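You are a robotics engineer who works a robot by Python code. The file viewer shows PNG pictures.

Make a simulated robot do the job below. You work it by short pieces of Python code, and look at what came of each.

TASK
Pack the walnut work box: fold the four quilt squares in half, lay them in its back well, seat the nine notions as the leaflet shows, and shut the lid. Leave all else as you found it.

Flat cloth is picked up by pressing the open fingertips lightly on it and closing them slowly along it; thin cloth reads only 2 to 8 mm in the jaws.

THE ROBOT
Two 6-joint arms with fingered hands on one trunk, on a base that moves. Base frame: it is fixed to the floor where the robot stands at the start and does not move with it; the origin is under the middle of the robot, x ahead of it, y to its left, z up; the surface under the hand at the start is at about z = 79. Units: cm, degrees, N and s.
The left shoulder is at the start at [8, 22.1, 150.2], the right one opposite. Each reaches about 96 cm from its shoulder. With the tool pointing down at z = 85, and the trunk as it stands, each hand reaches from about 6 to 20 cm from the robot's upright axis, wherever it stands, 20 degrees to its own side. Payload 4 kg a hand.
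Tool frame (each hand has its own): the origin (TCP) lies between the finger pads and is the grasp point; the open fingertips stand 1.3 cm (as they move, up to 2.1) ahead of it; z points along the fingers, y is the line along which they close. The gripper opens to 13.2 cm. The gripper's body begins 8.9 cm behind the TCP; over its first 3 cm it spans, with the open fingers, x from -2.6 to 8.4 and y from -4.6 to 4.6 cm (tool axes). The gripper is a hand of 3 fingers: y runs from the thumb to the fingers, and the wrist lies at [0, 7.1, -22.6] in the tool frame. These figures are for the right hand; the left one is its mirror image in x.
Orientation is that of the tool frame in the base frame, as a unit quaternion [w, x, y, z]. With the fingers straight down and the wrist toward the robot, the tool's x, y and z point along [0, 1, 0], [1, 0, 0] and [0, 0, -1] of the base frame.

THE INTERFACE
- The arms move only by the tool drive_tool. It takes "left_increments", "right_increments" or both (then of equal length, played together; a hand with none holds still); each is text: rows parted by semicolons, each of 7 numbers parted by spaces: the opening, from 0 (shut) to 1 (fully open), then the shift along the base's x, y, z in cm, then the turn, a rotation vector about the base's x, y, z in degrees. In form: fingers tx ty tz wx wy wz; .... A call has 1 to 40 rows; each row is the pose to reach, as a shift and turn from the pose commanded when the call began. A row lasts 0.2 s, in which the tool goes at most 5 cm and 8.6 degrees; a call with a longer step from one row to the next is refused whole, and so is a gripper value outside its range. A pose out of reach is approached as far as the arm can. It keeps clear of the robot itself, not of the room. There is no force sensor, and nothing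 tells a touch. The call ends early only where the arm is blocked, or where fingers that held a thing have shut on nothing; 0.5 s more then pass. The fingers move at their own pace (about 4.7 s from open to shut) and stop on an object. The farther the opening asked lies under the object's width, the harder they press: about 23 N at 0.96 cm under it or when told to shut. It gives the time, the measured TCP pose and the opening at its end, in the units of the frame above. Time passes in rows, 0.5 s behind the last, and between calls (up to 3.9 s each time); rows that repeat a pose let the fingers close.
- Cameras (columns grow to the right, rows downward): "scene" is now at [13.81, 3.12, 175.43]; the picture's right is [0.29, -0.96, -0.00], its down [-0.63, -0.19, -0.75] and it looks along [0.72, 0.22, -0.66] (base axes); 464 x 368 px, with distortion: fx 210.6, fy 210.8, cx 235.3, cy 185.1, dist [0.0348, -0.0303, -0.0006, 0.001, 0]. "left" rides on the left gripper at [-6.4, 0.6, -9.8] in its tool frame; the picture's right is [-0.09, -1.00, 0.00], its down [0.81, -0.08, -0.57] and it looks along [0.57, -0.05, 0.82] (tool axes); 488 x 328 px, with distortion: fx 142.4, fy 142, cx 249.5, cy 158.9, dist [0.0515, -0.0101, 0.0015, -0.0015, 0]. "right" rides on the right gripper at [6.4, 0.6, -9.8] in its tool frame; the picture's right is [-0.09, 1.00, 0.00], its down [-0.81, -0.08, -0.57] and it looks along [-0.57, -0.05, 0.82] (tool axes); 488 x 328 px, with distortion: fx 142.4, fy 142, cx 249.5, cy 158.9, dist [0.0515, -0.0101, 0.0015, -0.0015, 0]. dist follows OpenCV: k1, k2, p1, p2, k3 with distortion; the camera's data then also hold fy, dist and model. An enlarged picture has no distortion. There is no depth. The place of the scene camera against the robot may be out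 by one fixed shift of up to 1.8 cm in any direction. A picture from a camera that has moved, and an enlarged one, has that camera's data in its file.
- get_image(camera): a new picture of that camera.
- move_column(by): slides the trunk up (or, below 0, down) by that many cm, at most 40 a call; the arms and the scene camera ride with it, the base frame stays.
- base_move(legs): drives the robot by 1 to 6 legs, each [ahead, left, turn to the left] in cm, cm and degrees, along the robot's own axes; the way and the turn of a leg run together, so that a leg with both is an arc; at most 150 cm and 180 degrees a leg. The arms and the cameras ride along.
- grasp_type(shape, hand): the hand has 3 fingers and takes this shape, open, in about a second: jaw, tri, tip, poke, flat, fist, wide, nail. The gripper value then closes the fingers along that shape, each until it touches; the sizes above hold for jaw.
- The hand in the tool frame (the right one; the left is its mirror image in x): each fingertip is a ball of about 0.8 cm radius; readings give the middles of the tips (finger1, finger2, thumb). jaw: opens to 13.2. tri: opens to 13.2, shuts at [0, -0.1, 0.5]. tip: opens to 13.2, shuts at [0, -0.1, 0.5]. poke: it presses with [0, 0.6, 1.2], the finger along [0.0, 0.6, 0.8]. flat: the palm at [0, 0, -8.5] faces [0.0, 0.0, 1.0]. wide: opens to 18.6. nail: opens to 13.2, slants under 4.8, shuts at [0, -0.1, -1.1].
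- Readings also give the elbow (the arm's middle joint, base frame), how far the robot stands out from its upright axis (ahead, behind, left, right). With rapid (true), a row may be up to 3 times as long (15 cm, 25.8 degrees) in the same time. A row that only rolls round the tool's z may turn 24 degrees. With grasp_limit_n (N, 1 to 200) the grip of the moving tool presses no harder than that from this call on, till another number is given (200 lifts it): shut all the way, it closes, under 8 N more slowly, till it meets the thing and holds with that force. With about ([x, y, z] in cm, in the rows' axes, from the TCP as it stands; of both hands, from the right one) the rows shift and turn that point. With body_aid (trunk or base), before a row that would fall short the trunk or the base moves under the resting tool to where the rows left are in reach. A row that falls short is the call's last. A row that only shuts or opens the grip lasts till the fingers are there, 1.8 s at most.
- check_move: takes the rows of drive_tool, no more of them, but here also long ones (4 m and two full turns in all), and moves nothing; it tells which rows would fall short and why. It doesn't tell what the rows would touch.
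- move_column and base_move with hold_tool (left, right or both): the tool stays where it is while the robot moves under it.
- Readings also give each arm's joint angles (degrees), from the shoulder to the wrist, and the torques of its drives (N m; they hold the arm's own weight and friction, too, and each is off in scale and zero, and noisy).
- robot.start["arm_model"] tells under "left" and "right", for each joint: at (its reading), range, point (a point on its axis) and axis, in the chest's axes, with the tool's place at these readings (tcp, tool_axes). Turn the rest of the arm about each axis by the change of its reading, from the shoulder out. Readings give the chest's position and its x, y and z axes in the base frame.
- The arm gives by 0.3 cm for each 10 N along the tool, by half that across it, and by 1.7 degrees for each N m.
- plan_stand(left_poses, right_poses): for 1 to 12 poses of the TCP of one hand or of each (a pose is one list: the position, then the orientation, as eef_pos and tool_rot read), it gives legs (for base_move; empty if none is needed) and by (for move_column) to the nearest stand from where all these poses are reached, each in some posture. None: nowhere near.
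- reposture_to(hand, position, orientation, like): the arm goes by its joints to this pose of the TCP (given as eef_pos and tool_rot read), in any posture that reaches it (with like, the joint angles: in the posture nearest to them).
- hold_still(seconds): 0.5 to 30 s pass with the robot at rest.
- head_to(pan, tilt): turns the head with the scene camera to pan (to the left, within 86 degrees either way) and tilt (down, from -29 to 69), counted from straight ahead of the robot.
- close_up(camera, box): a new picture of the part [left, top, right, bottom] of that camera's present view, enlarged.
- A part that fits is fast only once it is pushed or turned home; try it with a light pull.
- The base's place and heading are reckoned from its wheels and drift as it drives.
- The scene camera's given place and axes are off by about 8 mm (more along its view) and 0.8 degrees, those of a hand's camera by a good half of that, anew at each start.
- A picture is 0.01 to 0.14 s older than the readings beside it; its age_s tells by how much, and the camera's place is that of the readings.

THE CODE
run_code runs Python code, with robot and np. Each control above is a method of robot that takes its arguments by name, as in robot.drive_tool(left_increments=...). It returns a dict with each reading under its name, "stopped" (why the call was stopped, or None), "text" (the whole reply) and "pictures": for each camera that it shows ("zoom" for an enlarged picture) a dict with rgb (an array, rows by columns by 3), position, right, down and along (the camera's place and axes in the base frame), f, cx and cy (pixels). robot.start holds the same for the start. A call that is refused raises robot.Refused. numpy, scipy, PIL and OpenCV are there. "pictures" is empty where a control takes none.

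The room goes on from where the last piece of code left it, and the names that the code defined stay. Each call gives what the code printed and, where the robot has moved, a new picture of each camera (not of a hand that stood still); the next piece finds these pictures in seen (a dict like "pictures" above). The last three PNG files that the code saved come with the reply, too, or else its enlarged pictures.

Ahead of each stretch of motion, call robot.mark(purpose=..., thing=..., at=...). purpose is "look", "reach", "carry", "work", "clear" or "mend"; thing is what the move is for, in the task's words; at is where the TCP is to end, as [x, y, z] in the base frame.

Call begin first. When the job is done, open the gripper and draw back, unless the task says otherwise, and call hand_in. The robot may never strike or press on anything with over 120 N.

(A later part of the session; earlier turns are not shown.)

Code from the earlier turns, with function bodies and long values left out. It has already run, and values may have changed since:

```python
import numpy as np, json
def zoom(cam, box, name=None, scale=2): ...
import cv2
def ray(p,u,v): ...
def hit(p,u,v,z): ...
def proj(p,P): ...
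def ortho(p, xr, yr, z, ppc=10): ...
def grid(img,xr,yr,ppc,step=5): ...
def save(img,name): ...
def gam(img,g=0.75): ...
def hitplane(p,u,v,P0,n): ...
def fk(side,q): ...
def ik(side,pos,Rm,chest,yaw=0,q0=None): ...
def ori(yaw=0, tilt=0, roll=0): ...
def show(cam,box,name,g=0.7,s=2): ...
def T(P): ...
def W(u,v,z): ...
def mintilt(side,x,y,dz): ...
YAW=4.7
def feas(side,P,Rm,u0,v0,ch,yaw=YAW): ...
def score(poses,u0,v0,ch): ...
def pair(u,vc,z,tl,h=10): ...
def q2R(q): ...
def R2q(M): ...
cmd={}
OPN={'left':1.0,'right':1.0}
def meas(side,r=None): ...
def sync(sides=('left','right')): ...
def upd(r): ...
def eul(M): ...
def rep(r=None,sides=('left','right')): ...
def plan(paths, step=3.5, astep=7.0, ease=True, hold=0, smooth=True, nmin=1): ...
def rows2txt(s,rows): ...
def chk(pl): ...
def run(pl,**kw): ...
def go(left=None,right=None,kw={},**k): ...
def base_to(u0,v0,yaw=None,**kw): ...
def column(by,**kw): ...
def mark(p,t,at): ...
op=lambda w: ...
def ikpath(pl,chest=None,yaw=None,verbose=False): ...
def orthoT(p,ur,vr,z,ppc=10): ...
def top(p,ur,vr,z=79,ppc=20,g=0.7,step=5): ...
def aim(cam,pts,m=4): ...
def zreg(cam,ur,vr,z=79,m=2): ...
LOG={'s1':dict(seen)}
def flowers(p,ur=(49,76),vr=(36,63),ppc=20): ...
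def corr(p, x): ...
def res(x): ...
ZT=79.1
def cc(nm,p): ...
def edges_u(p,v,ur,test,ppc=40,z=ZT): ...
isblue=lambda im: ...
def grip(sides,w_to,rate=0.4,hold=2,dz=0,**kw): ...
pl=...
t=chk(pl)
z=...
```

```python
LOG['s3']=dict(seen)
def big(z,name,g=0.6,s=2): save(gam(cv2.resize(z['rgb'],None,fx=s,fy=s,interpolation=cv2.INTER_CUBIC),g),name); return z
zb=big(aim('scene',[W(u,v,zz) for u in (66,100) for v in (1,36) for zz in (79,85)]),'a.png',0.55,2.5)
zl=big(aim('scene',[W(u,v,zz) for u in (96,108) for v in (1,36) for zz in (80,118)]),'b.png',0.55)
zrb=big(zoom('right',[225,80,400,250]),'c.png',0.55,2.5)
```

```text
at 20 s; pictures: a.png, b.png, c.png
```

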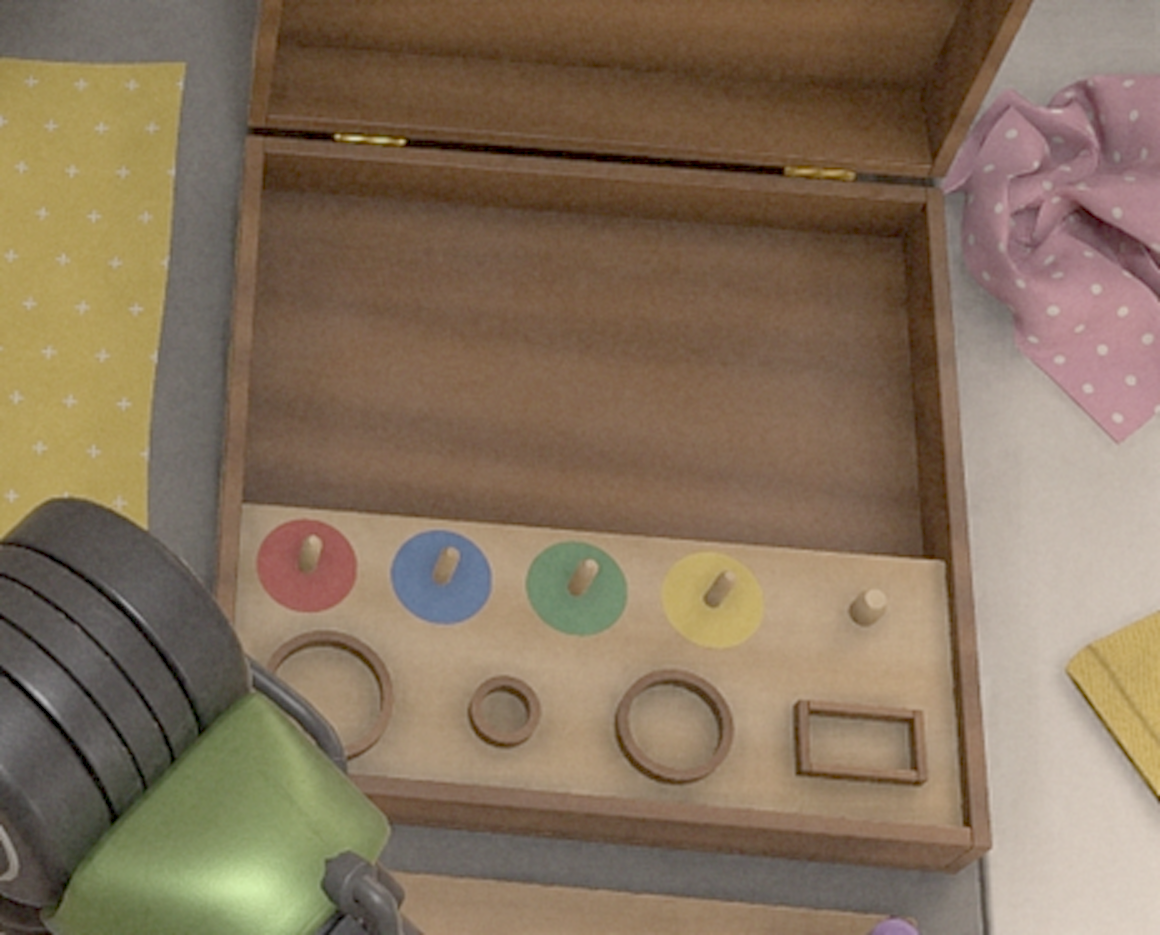

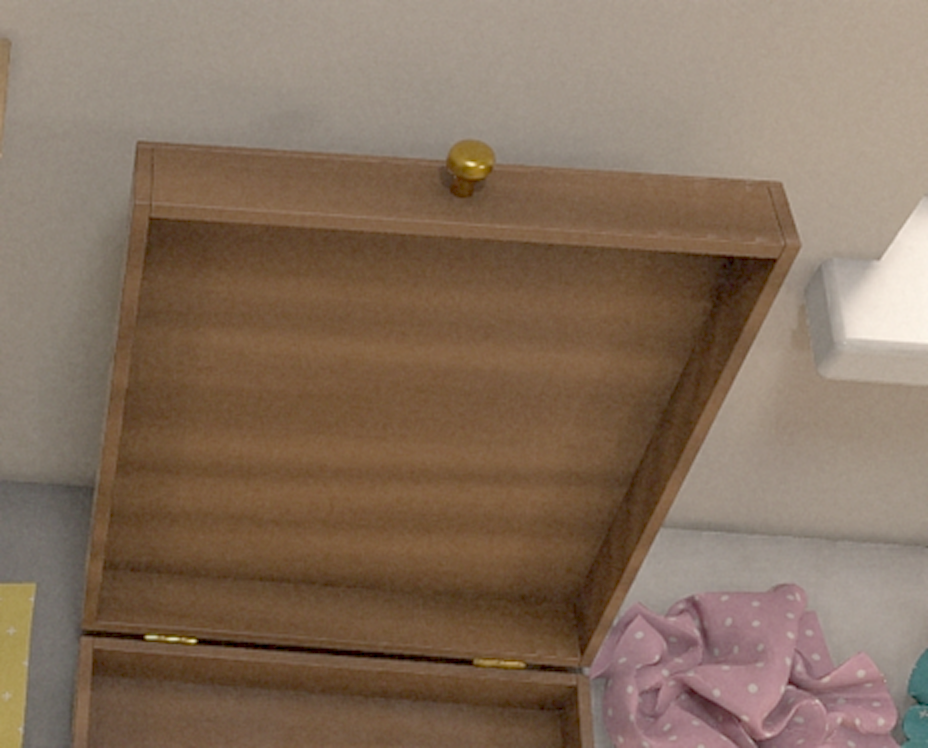

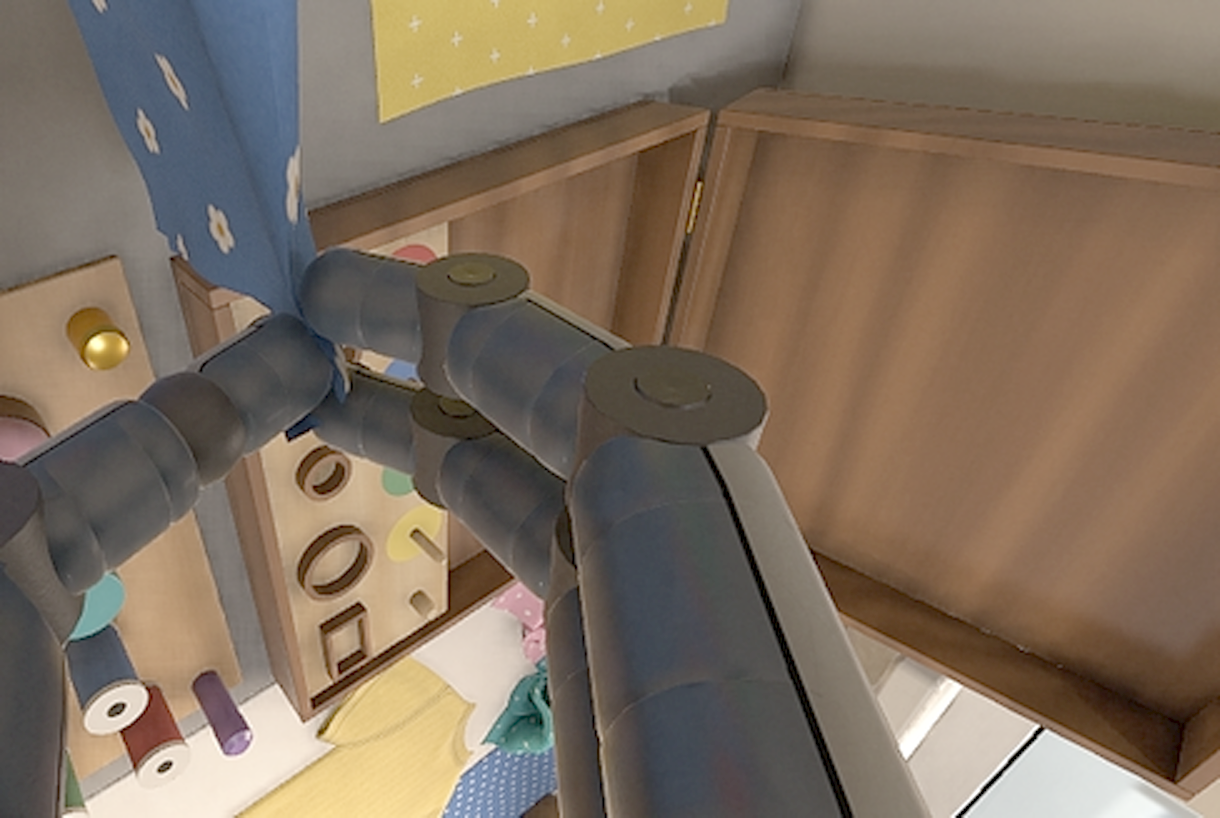

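```python
def tri(obs):
    A=np.zeros((3,3)); b=np.zeros(3); rays=[]
    for p,u,v in obs:
        d=ray(p,u,v); o=np.array(p['position']); M=np.eye(3)-np.outer(d,d); A+=M; b+=M@o; rays.append((o,M))
    X=np.linalg.solve(A,b); return X,max(np.linalg.norm(M@(X-o)) for o,M in rays)
cb=cc('scene',zb); cr=cc('right',zrb); cl=cc('scene',zl)
pts={'back-left rim outer':((249,136),(709,110)),'front right rim outer':((990,848),(313,708)),'yellow peg top':((727,578),(440,556)),'thimble peg top':((875,600),(430,608)),
 'insert back right':((945,561),(448,612)),'small ring top':((505,709),(324,473)),'mid ring top':((676,724),(338,561)),'hinge L':((370,139),(695,207)),'yellow disc':((713,600),(416,534))}
for k,(a,b) in pts.items():
    X,e=tri([(cb,a[0]/2.5,a[1]/2.5),(cr,b[0]/2.5,b[1]/2.5)]); print(k,T(X),round(e,2))
X,e=tri([(cl,800/2,247/2),(cr,1178/2.5,797/2.5)]); print('lid top right rim',T(X),e)
for k,(u,v,z) in {'well BL':(263,190,79.6),'well BR':(902,236,79.6),'rim BL in':(264,152,83.5),'rim BR in':(927,200,83.5),'rim BR out':(943,188,83.5),'insert BL':(243,504,82.3)}.items(): print(k,T(hit(cb,u/2.5,v/2.5,z)))
```

```text
back-left rim outer [97.55 34.23 83.16] 0.04
front right rim outer [68.38  2.77 82.49] 0.48
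yellow peg top [77.5  13.59 84.82] 0.04
thimble peg top [77.67  7.23 83.6 ] 0.09
insert back right [80.05  3.92 82.68] 0.06
small ring top [71.62 22.15 82.9 ] 0.02
mid ring top [71.79 15.23 82.79] 0.07
hinge L [97.7  28.79 83.5 ] 0.03
yellow disc [77.38 13.61 82.66] 0.08
lid top right rim [103.48   3.26 112.92] 0.03995489412460034
well BL [96.88 33.21 79.6 ]
well BR [97.31  3.79 79.6 ]
rim BL in [96.54 33.48 83.5 ]
rim BR in [96.94  3.99 83.5 ]
rim BR out [97.63  3.25 83.5 ]
insert BL [79.86 33.28 82.3 ]
at 20 s; pictures: none, as the robot has not moved
```

```python
def toolhit(side,p,pose,u,v,x):
    P0,M=pose; X=hitplane(p,u,v,P0+M[:,0]*x,M[:,0]); return M.T@(X-P0)
pr=cc('right',seen['right']); po=meas('right')
for nm,(u,v,x) in {'thumb knuckle':(170,186,1.2),'thumb dip':(228,155,0.9),'finger knuckle':(323,162,2.3),'finger dip':(282,138,2.1),'thumb out low':(112,300,0.3),'finger out low':(388,278,1.5),'thumb kn out':(150,195,0.6),'finger kn out':(345,165,1.8)}.items():
    print(nm,toolhit('right',pr,po,u,v,x))
VC=18.7; H=10.1
def both(wps,h=H):
    return {'left':[(W(u,v+h,z),ori(YAW,t),o) for u,v,z,t,o in wps],'right':[(W(u,v-h,z),ori(YAW,t),o) for u,v,z,t,o in wps]}
pl=plan(both([(76,33,97.5,35,None),(88,20.5,97.3,34,None),(94,VC,95,33,None),(94.7,VC,92.3,32,None)]),step=[3.5,3.5,2.2,1.3])
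_=ikpath(pl); print(len(pl['left']),chk(pl))
```

```text
thumb knuckle [ 1.2  -3.77 -4.8 ]
thumb dip [ 0.9  -1.21 -1.85]
finger knuckle [ 2.3   3.56 -5.15]
finger dip [ 2.1   2.38 -2.29]
thumb out low [ 0.3  -4.08 -8.75]
finger out low [ 1.5   3.7  -8.77]
thumb kn out [ 0.6  -5.13 -4.75]
finger kn out [ 1.8   4.73 -4.85]
left maxerr 0.00 rows bad [] pitch -107.3 -80.0 elbow min 31.3 last [-30.61  41.54   0.    31.34   4.28 -79.99  29.81]
right maxerr 0.00 rows bad [] pitch -107.5 -94.6 elbow min 64.5 last [  6.94  21.97   0.    64.52  -1.03 -94.65  -7.15]
18 every row is in reach
left fingertips at the last pose, as now bent (base frame): [[92.9, 35.5, 92.3], [92.7, 37.9, 92.2], [91.7, 36.6, 92.0]]
right fingertips at the last pose, as now bent (base frame): [[94.4, 17.7, 92.4], [94.4, 15.3, 92.4], [93.3, 16.4, 92.0]]
at 20 s; pictures: scene
```

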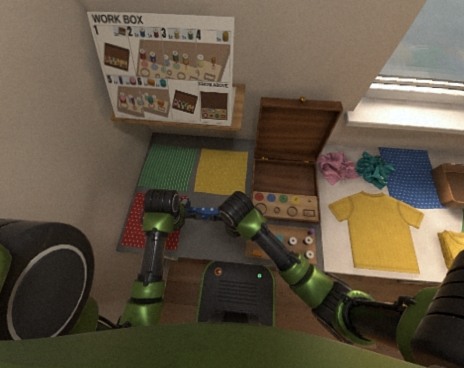

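```python
mark('carry','blue quilt square',W(94.7,VC+H,92.3))
r=run(pl); rep()
z=aim('scene',[W(u,v,zz) for u in (82,100) for v in (1,36) for zz in (79,93)]); big(z,'a.png')
show('left',[100,0,400,220],'b.png',0.55); show('right',[100,0,400,220],'c.png',0.55);
```

```text
t 24.3 stopped None base [26.77, 39.49, 4.5] chest [27.45, 39.28, 154.18]
left uvz [95.   28.67 92.23] yaw/tilt/roll [ 4.65 32.11 -0.24] w 0.7 err [ 0.31 -0.1  -0.07] q [-31.0, 39.7, 0.0, 35.3, 4.2, -81.7, 29.9] tau [3.42, 15.98, 1.36, 4.91, -0.35, -0.17, 0.41] tips [[-1.22, 0.69, 0.31], [1.23, 0.54, 0.25], [0.02, -0.44, 0.04]]
right uvz [94.86  8.61 92.13] yaw/tilt/roll [ 4.55 31.8   0.3 ] w 0.77 err [ 0.16  0.02 -0.17] q [7.2, 20.9, 0.0, 66.7, -0.8, -95.5, -7.1] tau [1.31, 16.43, -0.58, 8.25, -0.77, 0.33, 0.45] tips [[1.19, 0.73, 0.37], [-1.21, 0.53, 0.2], [-0.01, -0.55, -0.03]]
at 25 s; pictures: scene, right, left, a.png, b.png, c.png
```

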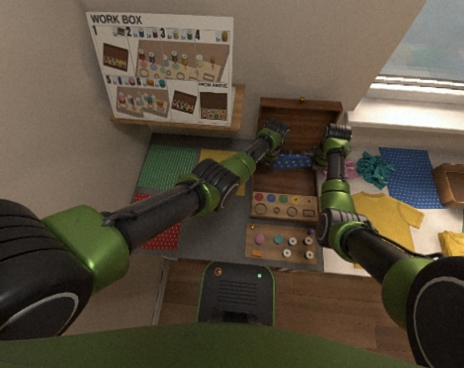

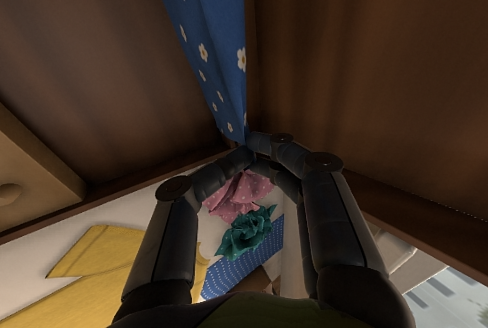

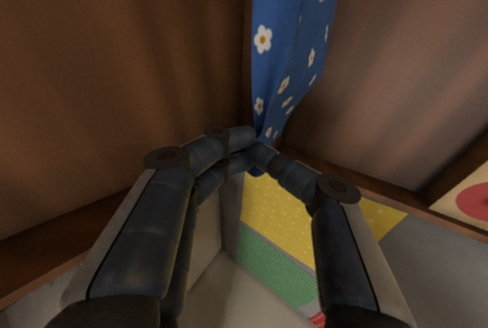

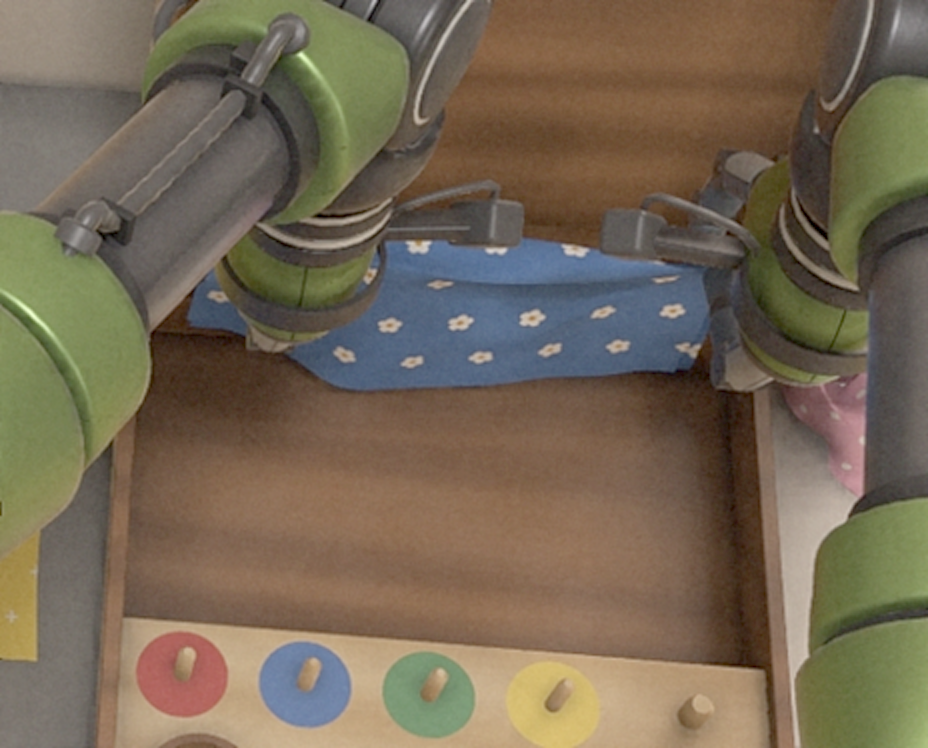

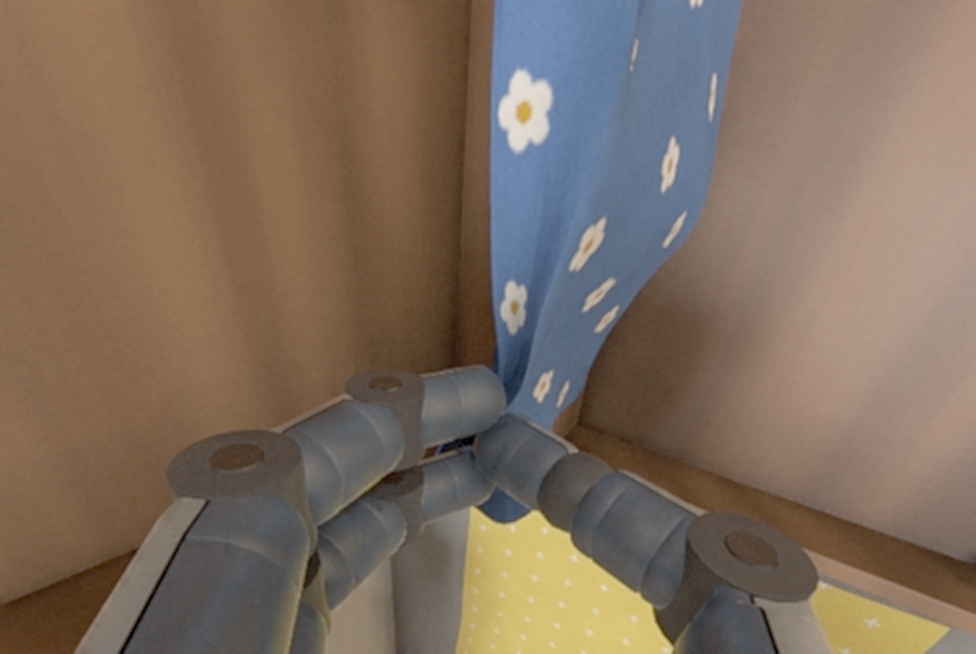

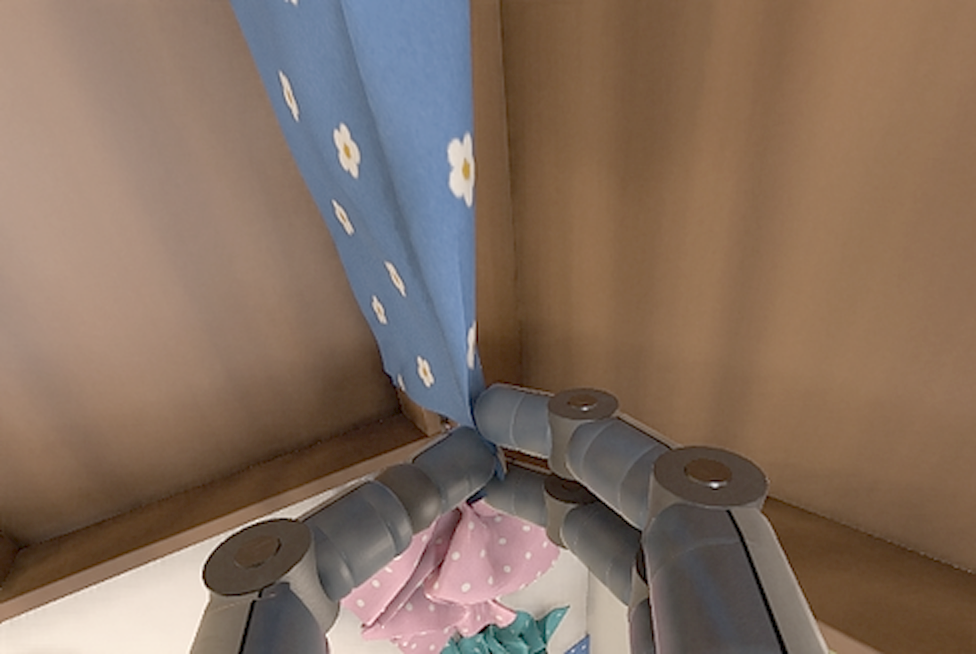

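```python
zs_=cc('scene',z); zL=cc('left',zoom('left',[100,0,400,220])); zR=cc('right',zoom('right',[100,0,400,220]))
for a in ((350,390),(450,386),(680,372),(190,325)):
    print(a,[T(hit(zs_,a[0]/2,a[1]/2,zz)) for zz in (80,82)])
for a in ((700,215),(740,0),(620,305)): print('L',a,[T(hit(zL,a[0]/2,a[1]/2,zz)) for zz in (80,82)])
for a in ((385,372),(340,230),(235,0)): print('R',a,[T(hit(zR,a[0]/2,a[1]/2,zz)) for zz in (80,82)])
X,e=tri([(zs_,345/2,356/2),(zL,672/2,228/2)]); print(T(X),e)
X,e=tri([(zs_,687/2,351/2),(zR,400/2,384/2)]); print(T(X),e)
pl=plan(both([(93.8,VC,90.8,31,None),(91.3,VC,89.2,28,None),(87.5,VC,86.2,22,None),(84.8,VC,83.8,17,None),(83.6,VC,82.5,14,None)]),step=1.2)
_=ikpath(pl); print(len(pl['left']),chk(pl))
```

```text
(350, 390) [array([94.21, 22.7 , 80.  ]), array([93.09, 23.01, 82.  ])]
(450, 386) [array([94.92, 17.72, 80.  ]), array([93.78, 18.15, 82.  ])]
(680, 372) [array([96.84,  6.24, 80.  ]), array([95.66,  6.91, 82.  ])]
(190, 325) [array([97.17, 30.85, 80.  ]), array([95.99, 30.99, 82.  ])]
L (700, 215) [array([93.7 , 23.37, 80.  ]), array([93.39, 23.28, 82.  ])]
L (740, 0) [array([94.55, 17.67, 80.  ]), array([94.16, 18.14, 82.  ])]
L (620, 305) [array([95.79, 27.11, 80.  ]), array([95.27, 26.66, 82.  ])]
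R (385, 372) [array([96.35,  6.57, 80.  ]), array([95.77,  7.35, 82.  ])]
R (340, 230) [array([95.91, 13.09, 80.  ]), array([95.37, 13.25, 82.  ])]
R (235, 0) [array([94.44, 19.87, 80.  ]), array([94.04, 19.39, 82.  ])]
[93.75 23.62 84.1 ] 0.0027065471487824283
[95.9   7.14 83.55] 0.09413128928573714
left maxerr 1.34 rows bad [10 11 12 13] pitch -81.2 -75.2 elbow min 12.1 last [-32.61  42.98   0.    12.13  14.24 -76.66  26.75]
right maxerr 0.00 rows bad [] pitch -98.2 -93.9 elbow min 52.8 last [  7.29  19.22   0.    52.84  -3.34 -98.08  -7.19]
14 left hand would fall short: row 11, 12, 13, 14 (row 11: the arm is stretched; short by 0.9 cm and 1.0 degrees; the last pose is in reach with the trunk moved by -15.0 cm; with body_aid the robot looks for a place from which the rows are in reach)
left fingertips at the last pose, as now bent (base frame): [[81.9, 34.6, 82.3], [81.6, 37.0, 82.3], [80.6, 35.7, 82.3]]
right fingertips at the last pose, as now bent (base frame): [[83.3, 16.8, 82.4], [83.3, 14.4, 82.4], [82.2, 15.5, 82.4]]
at 25 s; pictures: scene, 058_zoom.png, 059_zoom.png
```

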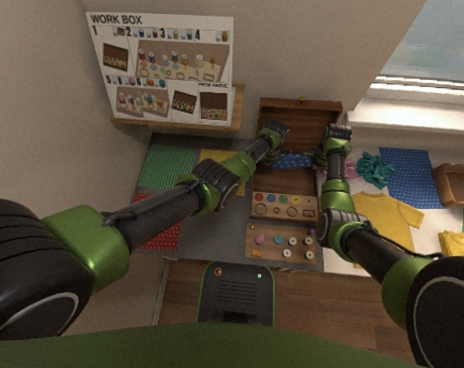

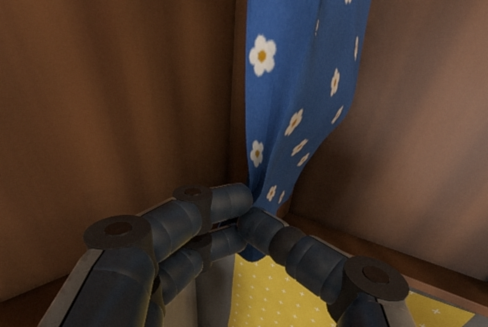

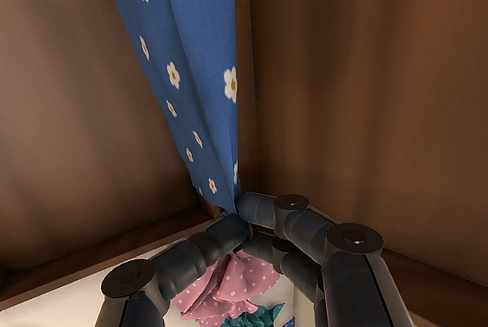

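```python
mark('carry','blue quilt square',W(83.6,VC+H,82.5))
keep=dict(cmd)
r=upd(robot.move_column(by=-5,hold_tool='both')); rep()
for s_ in keep:
    if np.linalg.norm(meas(s_)[0]-keep[s_][0])>0.6: sync([s_])
pl=plan(both([(93.8,VC,90.9,31,None),(91.3,VC,89.4,28,None),(87.5,VC,86.4,22,None),(84.8,VC,83.9,17,None),(83.6,VC,82.6,14,None)]),step=1.2)
_=ikpath(pl); t=chk(pl); print(t)
if 'fall short' not in t:
    r=run(pl); rep()
    z=aim('scene',[W(u,v,zz) for u in (76,100) for v in (1,36) for zz in (79,85)]); big(z,'a.png')
    show('left',[50,0,400,220],'b.png',0.55); show('right',[100,0,450,220],'c.png',0.55);
```

```text
t 26.0 stopped None base [26.77, 39.49, 4.5] chest [27.41, 39.29, 149.18]
left uvz [94.93 28.71 92.19] yaw/tilt/roll [ 4.48 32.04 -0.27] w 0.7 err [ 0.24 -0.07 -0.11] q [-30.9, 35.7, 0.0, 51.1, 4.2, -93.4, 30.7] tau [3.3, 14.6, 1.74, 5.9, -0.68, -0.45, 0.56] tips [[-1.22, 0.69, 0.31], [1.23, 0.54, 0.25], [0.02, -0.44, 0.04]]
right uvz [94.9   8.59 92.12] yaw/tilt/roll [ 4.71 31.8   0.26] w 0.77 err [ 0.2   0.01 -0.18] q [7.2, 20.3, 0.0, 75.9, -0.8, -104.1, -7.3] tau [2.14, 16.94, -1.04, 7.88, -0.91, 0.34, 0.44] tips [[1.19, 0.73, 0.37], [-1.21, 0.53, 0.2], [-0.01, -0.55, -0.03]]
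left maxerr 0.00 rows bad [] pitch -95.4 -92.3 elbow min 36.5 last [-32.58  34.78   0.    36.51  13.88 -93.67  30.92]
right maxerr 0.00 rows bad [] pitch -108.6 -103.0 elbow min 66.7 last [   7.29   15.92    0.     66.65   -3.49 -108.57   -7.84]
every row is in reach
left fingertips at the last pose, as now bent (base frame): [[81.9, 34.6, 82.4], [81.6, 37.0, 82.4], [80.6, 35.7, 82.4]]
right fingertips at the last pose, as now bent (base frame): [[83.3, 16.8, 82.5], [83.3, 14.4, 82.5], [82.2, 15.5, 82.5]]
t 29.2 stopped None base [26.77, 39.49, 4.5] chest [27.37, 39.29, 149.19]
left uvz [83.89 28.67 82.54] yaw/tilt/roll [ 4.54 14.3  -0.24] w 0.7 err [ 0.3  -0.1  -0.06] q [-32.9, 34.5, 0.0, 37.6, 13.8, -93.7, 30.8] tau [2.87, 14.17, 1.51, 4.23, -0.23, -0.57, 0.4] tips [[-1.22, 0.69, 0.31], [1.23, 0.54, 0.25], [0.02, -0.44, 0.04]]
right uvz [83.8   8.63 82.51] yaw/tilt/roll [ 4.89 13.98 -0.11] w 0.77 err [ 0.2   0.05 -0.09] q [7.6, 15.5, 0.0, 67.8, -3.7, -108.8, -8.1] tau [0.34, 14.57, 0.15, 6.54, -0.79, -0.24, 0.54] tips [[1.19, 0.73, 0.37], [-1.21, 0.53, 0.2], [-0.01, -0.55, -0.03]]
at 29 s; pictures: scene, right, left, a.png, b.png, c.png
```

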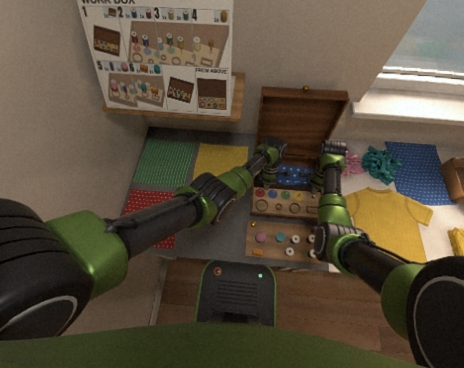

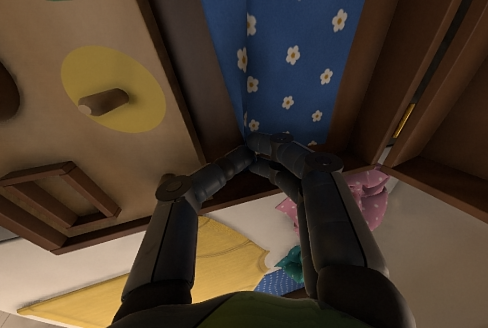

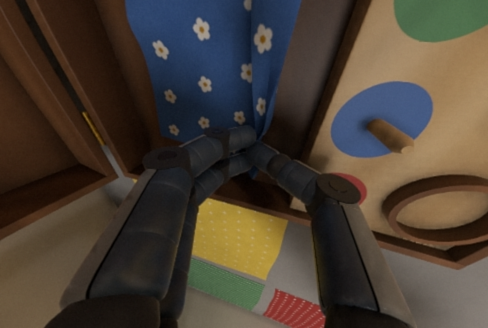

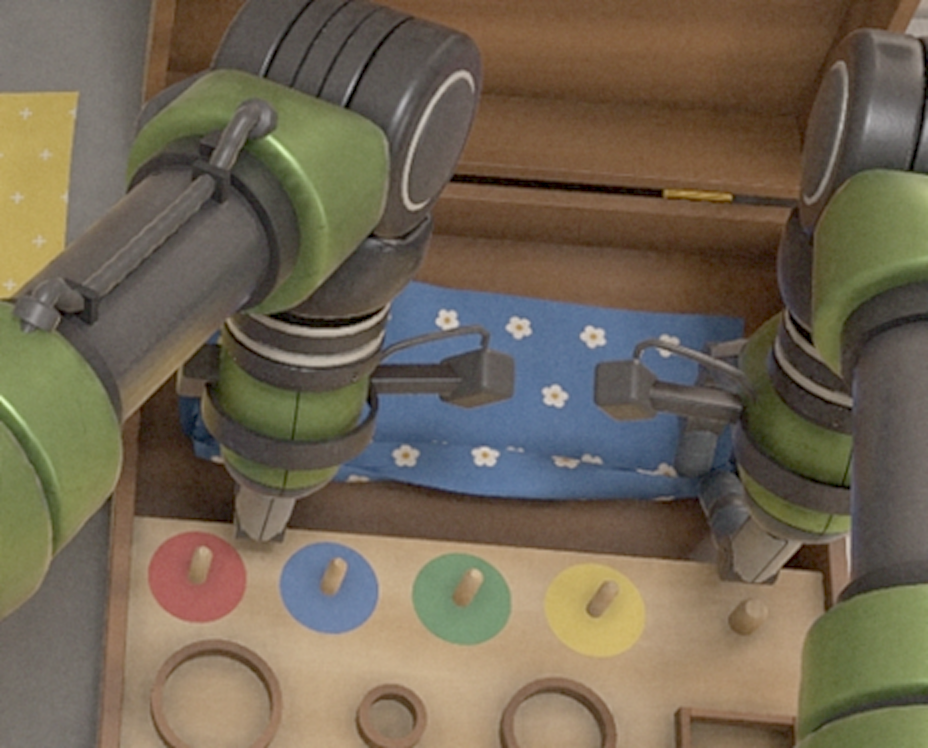

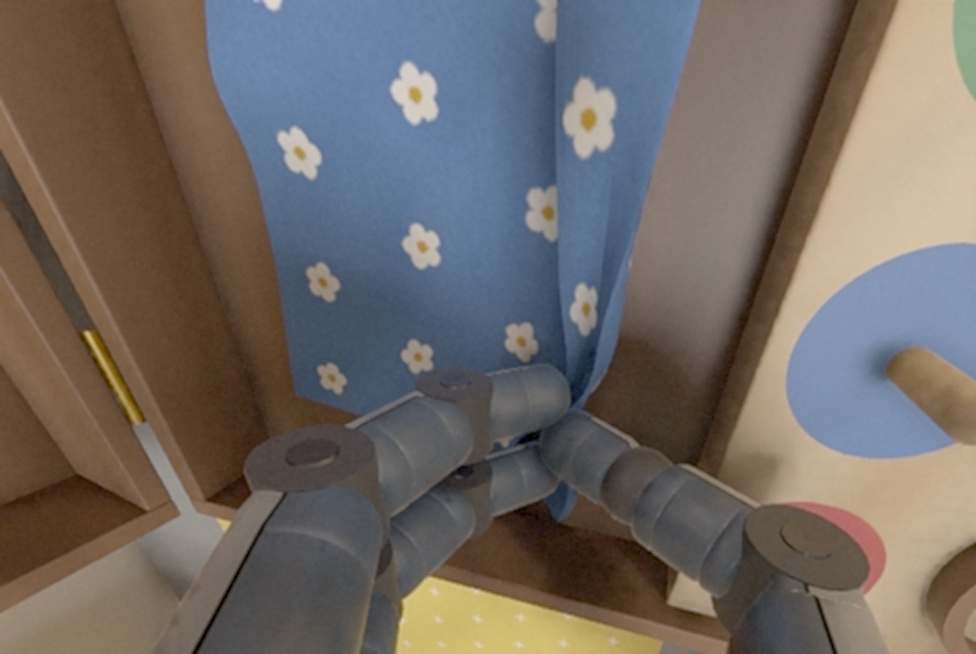

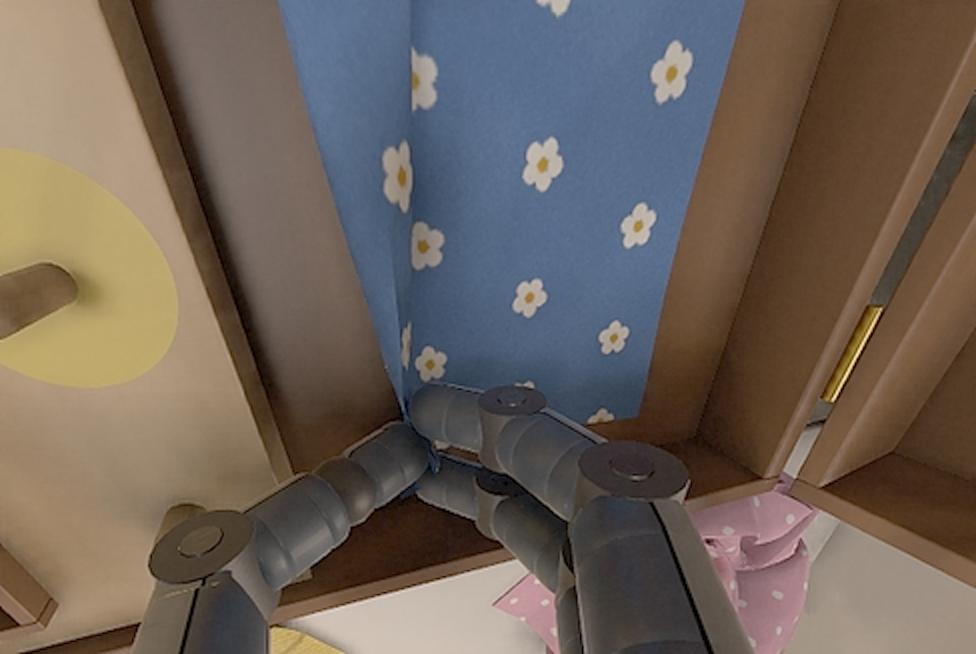

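```python
r=run(plan(both([(81.9,VC,82.6,12,None)]),step=0.7))
mark('clear','blue quilt square',W(82,VC+H,90))
r=grip(['left','right'],2.4,rate=0.8,hold=2); rep()
pl=plan(both([(81.6,VC,84.5,14,op(3)),(80,VC+1,91,24,op(4.5))]),step=[1.0,2.5])
_=ikpath(pl); r=run(pl); rep()
z=aim('scene',[W(u,v,zz) for u in (76,100) for v in (1,36) for zz in (79,85)]); big(z,'a.png')
show('left',[50,0,400,220],'b.png',0.55); show('right',[100,0,450,220],'c.png',0.55);
```

```text
t 32.6 stopped None base [26.76, 39.49, 4.6] chest [27.41, 39.38, 149.2]
left uvz [82.54 28.79 82.89] yaw/tilt/roll [ 4.62 12.1  -0.25] w 2.5 err [0.64 0.05 0.29] q [-33.1, 32.8, 0.0, 41.1, 15.0, -97.3, 31.7] tau [-1.65, 7.59, 1.72, 1.23, 1.35, -1.35, 0.05] tips [[-1.13, 1.95, 0.51], [1.13, 2.03, 0.46], [-0.02, -2.32, 0.47]]
right uvz [82.49  8.53 82.94] yaw/tilt/roll [ 4.89 11.69 -0.01] w 2.56 err [ 0.59 -0.02  0.34] q [7.9, 14.7, 0.0, 69.5, -4.1, -112.0, -8.6] tau [-0.47, 4.71, -0.2, 1.28, -0.01, -1.65, 0.11] tips [[1.14, 2.0, 0.49], [-1.25, 2.0, 0.49], [0.0, -2.27, 0.43]]
left maxerr 0.00 rows bad [] pitch -109.0 -97.2 elbow min 41.8 last [ -36.65   16.78    0.     79.38   10.19 -109.     39.  ]
right maxerr 0.56 rows bad [4 5] pitch -115.0 -111.2 elbow min 69.9 last [   7.59    1.76    0.     97.99   -2.36 -115.     -8.43]
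t 35.2 stopped None base [26.77, 39.49, 4.5] chest [27.27, 39.31, 149.19]
left uvz [80.14 29.95 90.94] yaw/tilt/roll [ 4.66 23.79  0.1 ] w 4.54 err [ 0.13  0.17 -0.06] q [-36.7, 16.7, 0.0, 79.9, 10.1, -109.4, 38.9] tau [1.63, 10.97, 1.74, 6.56, 0.34, -0.04, 0.02] tips [[-1.2, 3.07, 0.5], [1.2, 3.1, 0.46], [-0.02, -3.22, 0.4]]
right uvz [80.51  9.46 89.37] yaw/tilt/roll [ 4.69 22.69 -0.11] w 4.54 err [ 0.52 -0.1  -1.63] q [7.7, 3.3, 0.0, 94.8, -2.7, -115.1, -8.4] tau [0.14, 10.04, -0.87, 8.4, 0.04, -0.02, 0.22] tips [[1.23, 2.99, 0.59], [-1.14, 3.11, 0.5], [0.08, -3.27, 0.36]]
at 35 s; pictures: scene, right, left, a.png, b.png, c.png
```

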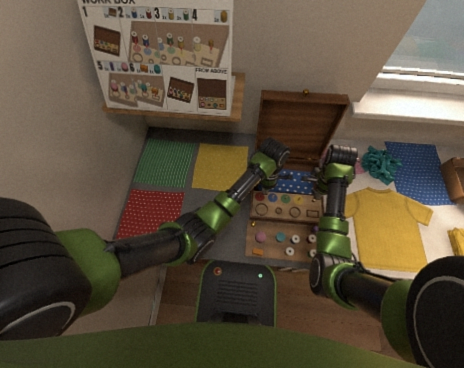

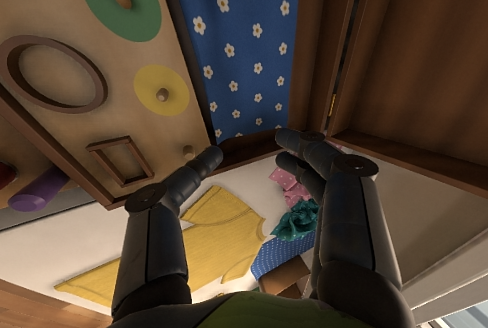

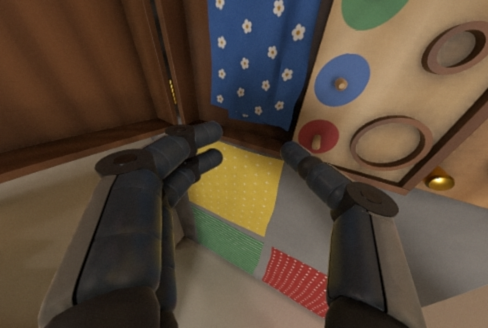

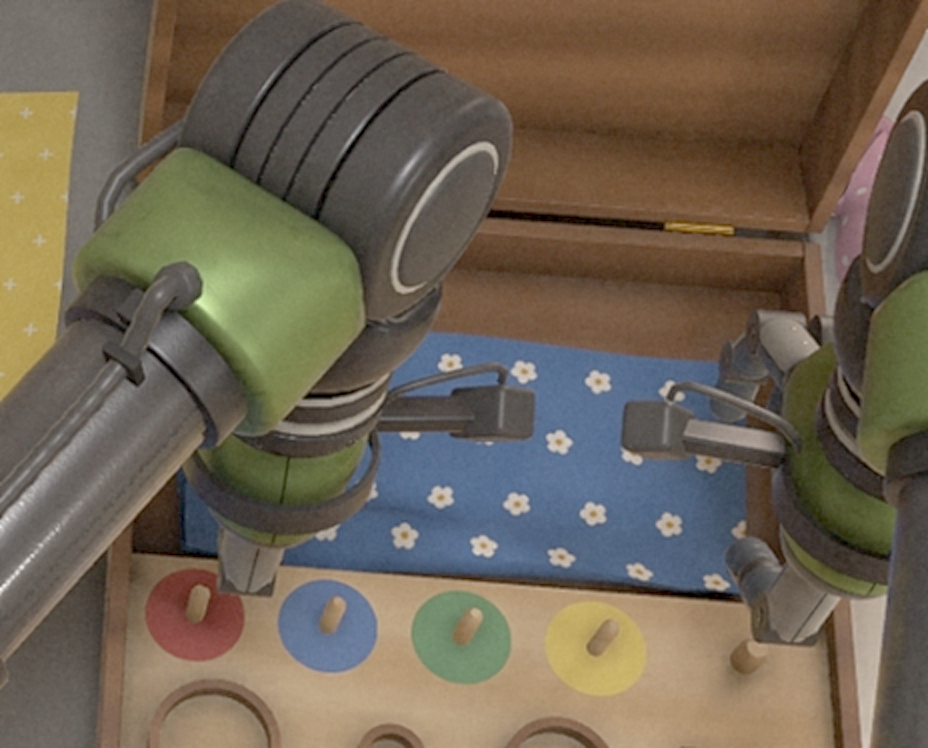

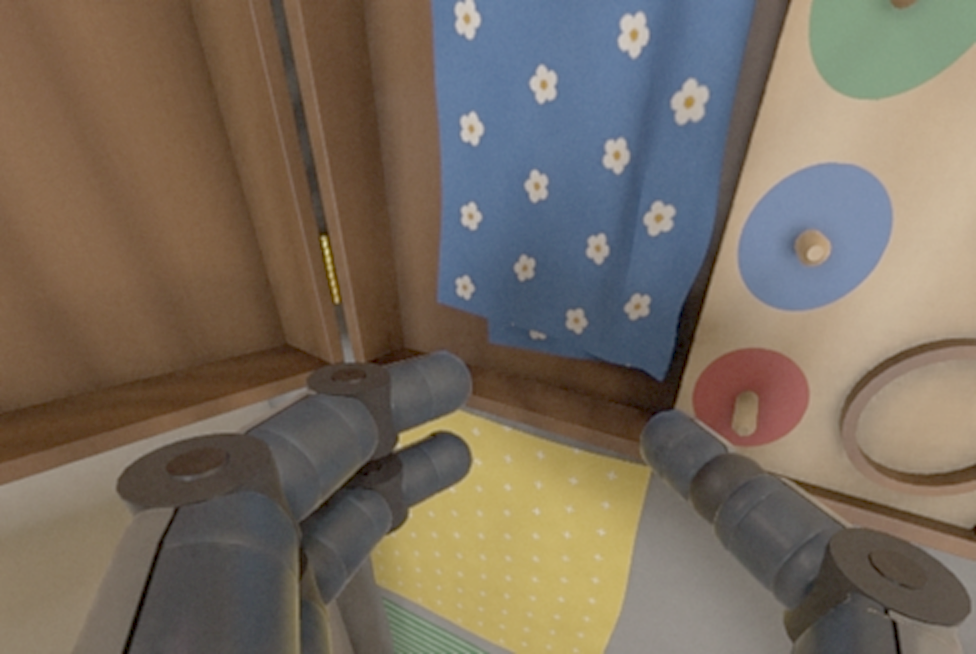

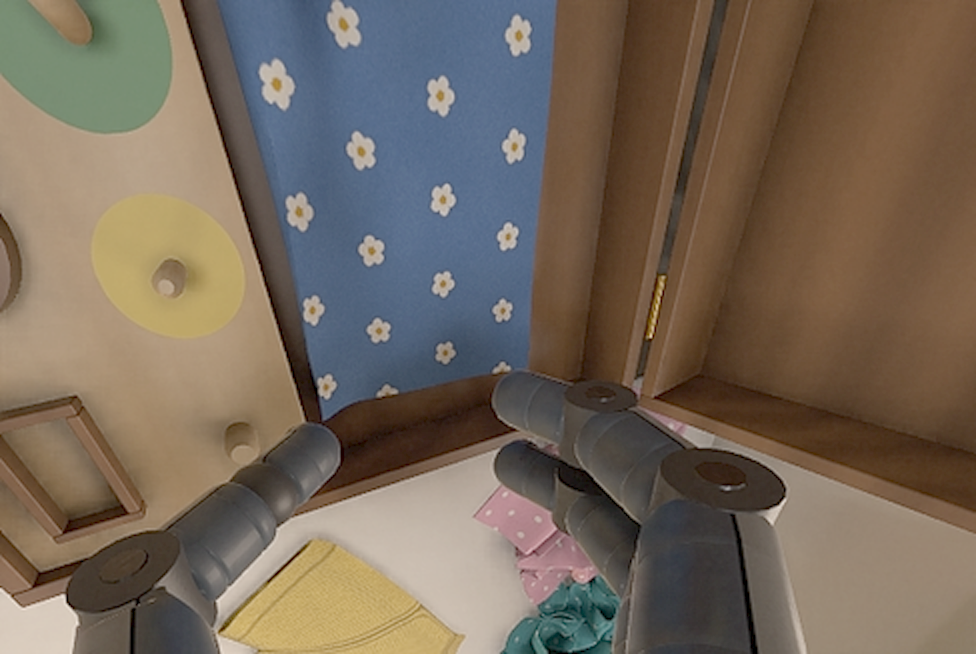

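```python
LOG['s4']=dict(seen)
zL=cc('left',zoom('left',[50,0,400,220])); zR=cc('right',zoom('right',[100,0,450,220]))
for a in ((440,303),(490,343),(660,378),(738,60)): print('L',a,T(hit(zL,a[0]/2,a[1]/2,80)))
for a in ((528,368),(325,420),(230,20)): print('R',a,T(hit(zR,a[0]/2,a[1]/2,80)))
ur=(76,100); vr=(1,36)
save(np.hstack([top(cc('left',seen['left']),ur,(18,36),80,30,0.5,2),top(cc('right',seen['right']),ur,(1,18),80,30,0.5,2)]),'a.png')
z=zreg('scene',(74,112),(34,92)); save(top(cc('scene',z),(74,112),(34,92),ZT,18),'b.png')
big(aim('scene',[W(u,v,zz) for u in (86,112) for v in (36,92) for zz in (110,116)]),'c.png');
```

```text
L (440, 303) [91.79 30.43 80.  ]
L (490, 343) [88.58 31.97 80.  ]
L (660, 378) [79.12 31.56 80.  ]
L (738, 60) [79.26 20.32 80.  ]
R (528, 368) [91.13  5.68 80.  ]
R (325, 420) [79.22  5.88 80.  ]
R (230, 20) [79.43 19.88 80.  ]
at 35 s; pictures: a.png, b.png, c.png
```

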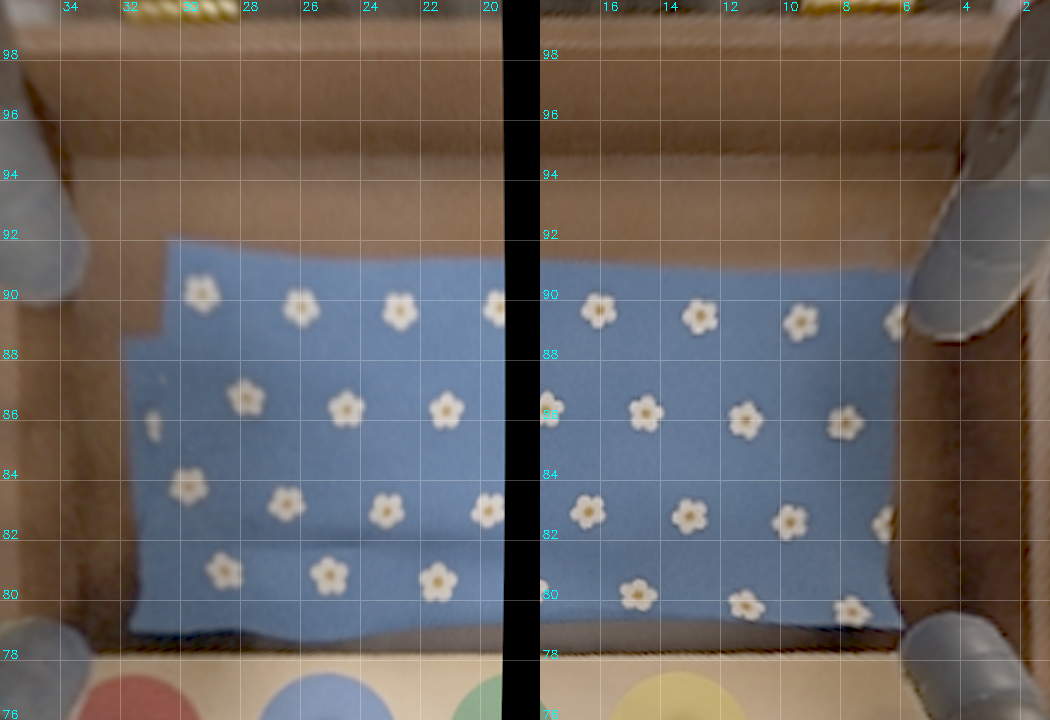

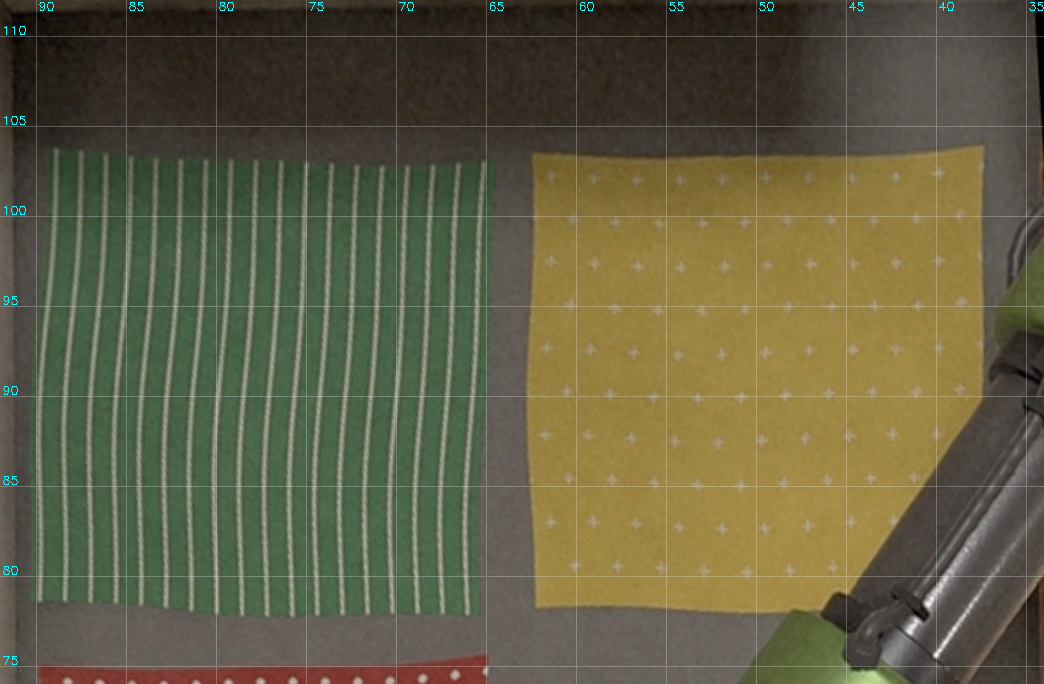

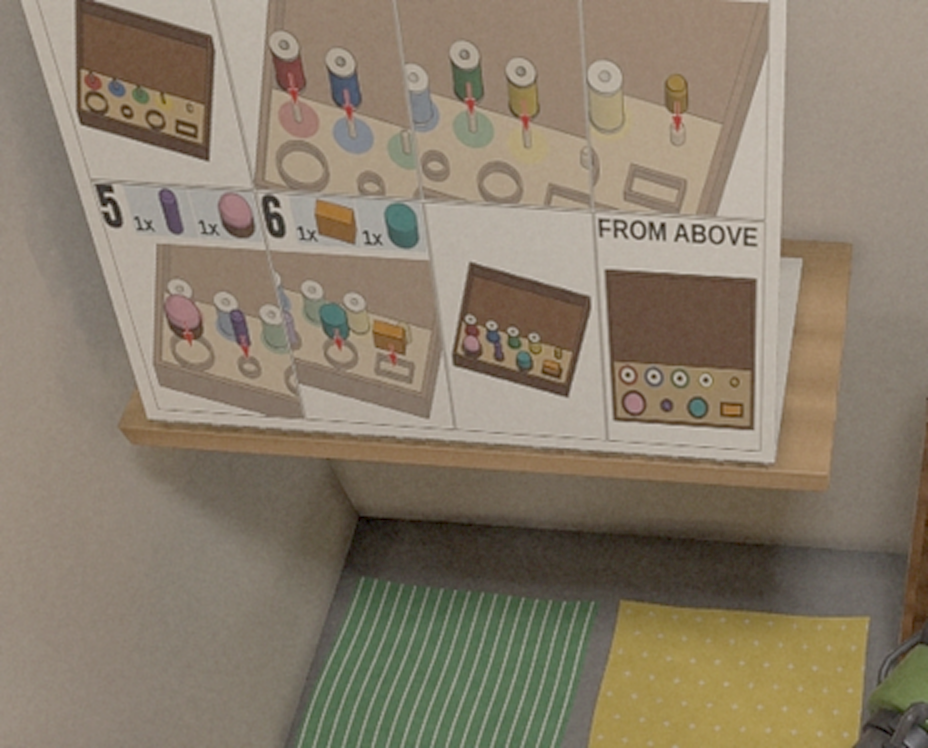

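```python
show('left',[195,60,315,135],'a.png',0.5,2.3)
show('right',[170,60,300,150],'b.png',0.5,2.3)
zb2=big(aim('scene',[W(u,v,zz) for u in (48,82) for v in (-1,38) for zz in (79,85)]),'c.png',0.6,2.3)
```

```text
at 35 s; pictures: a.png, b.png, c.png
```

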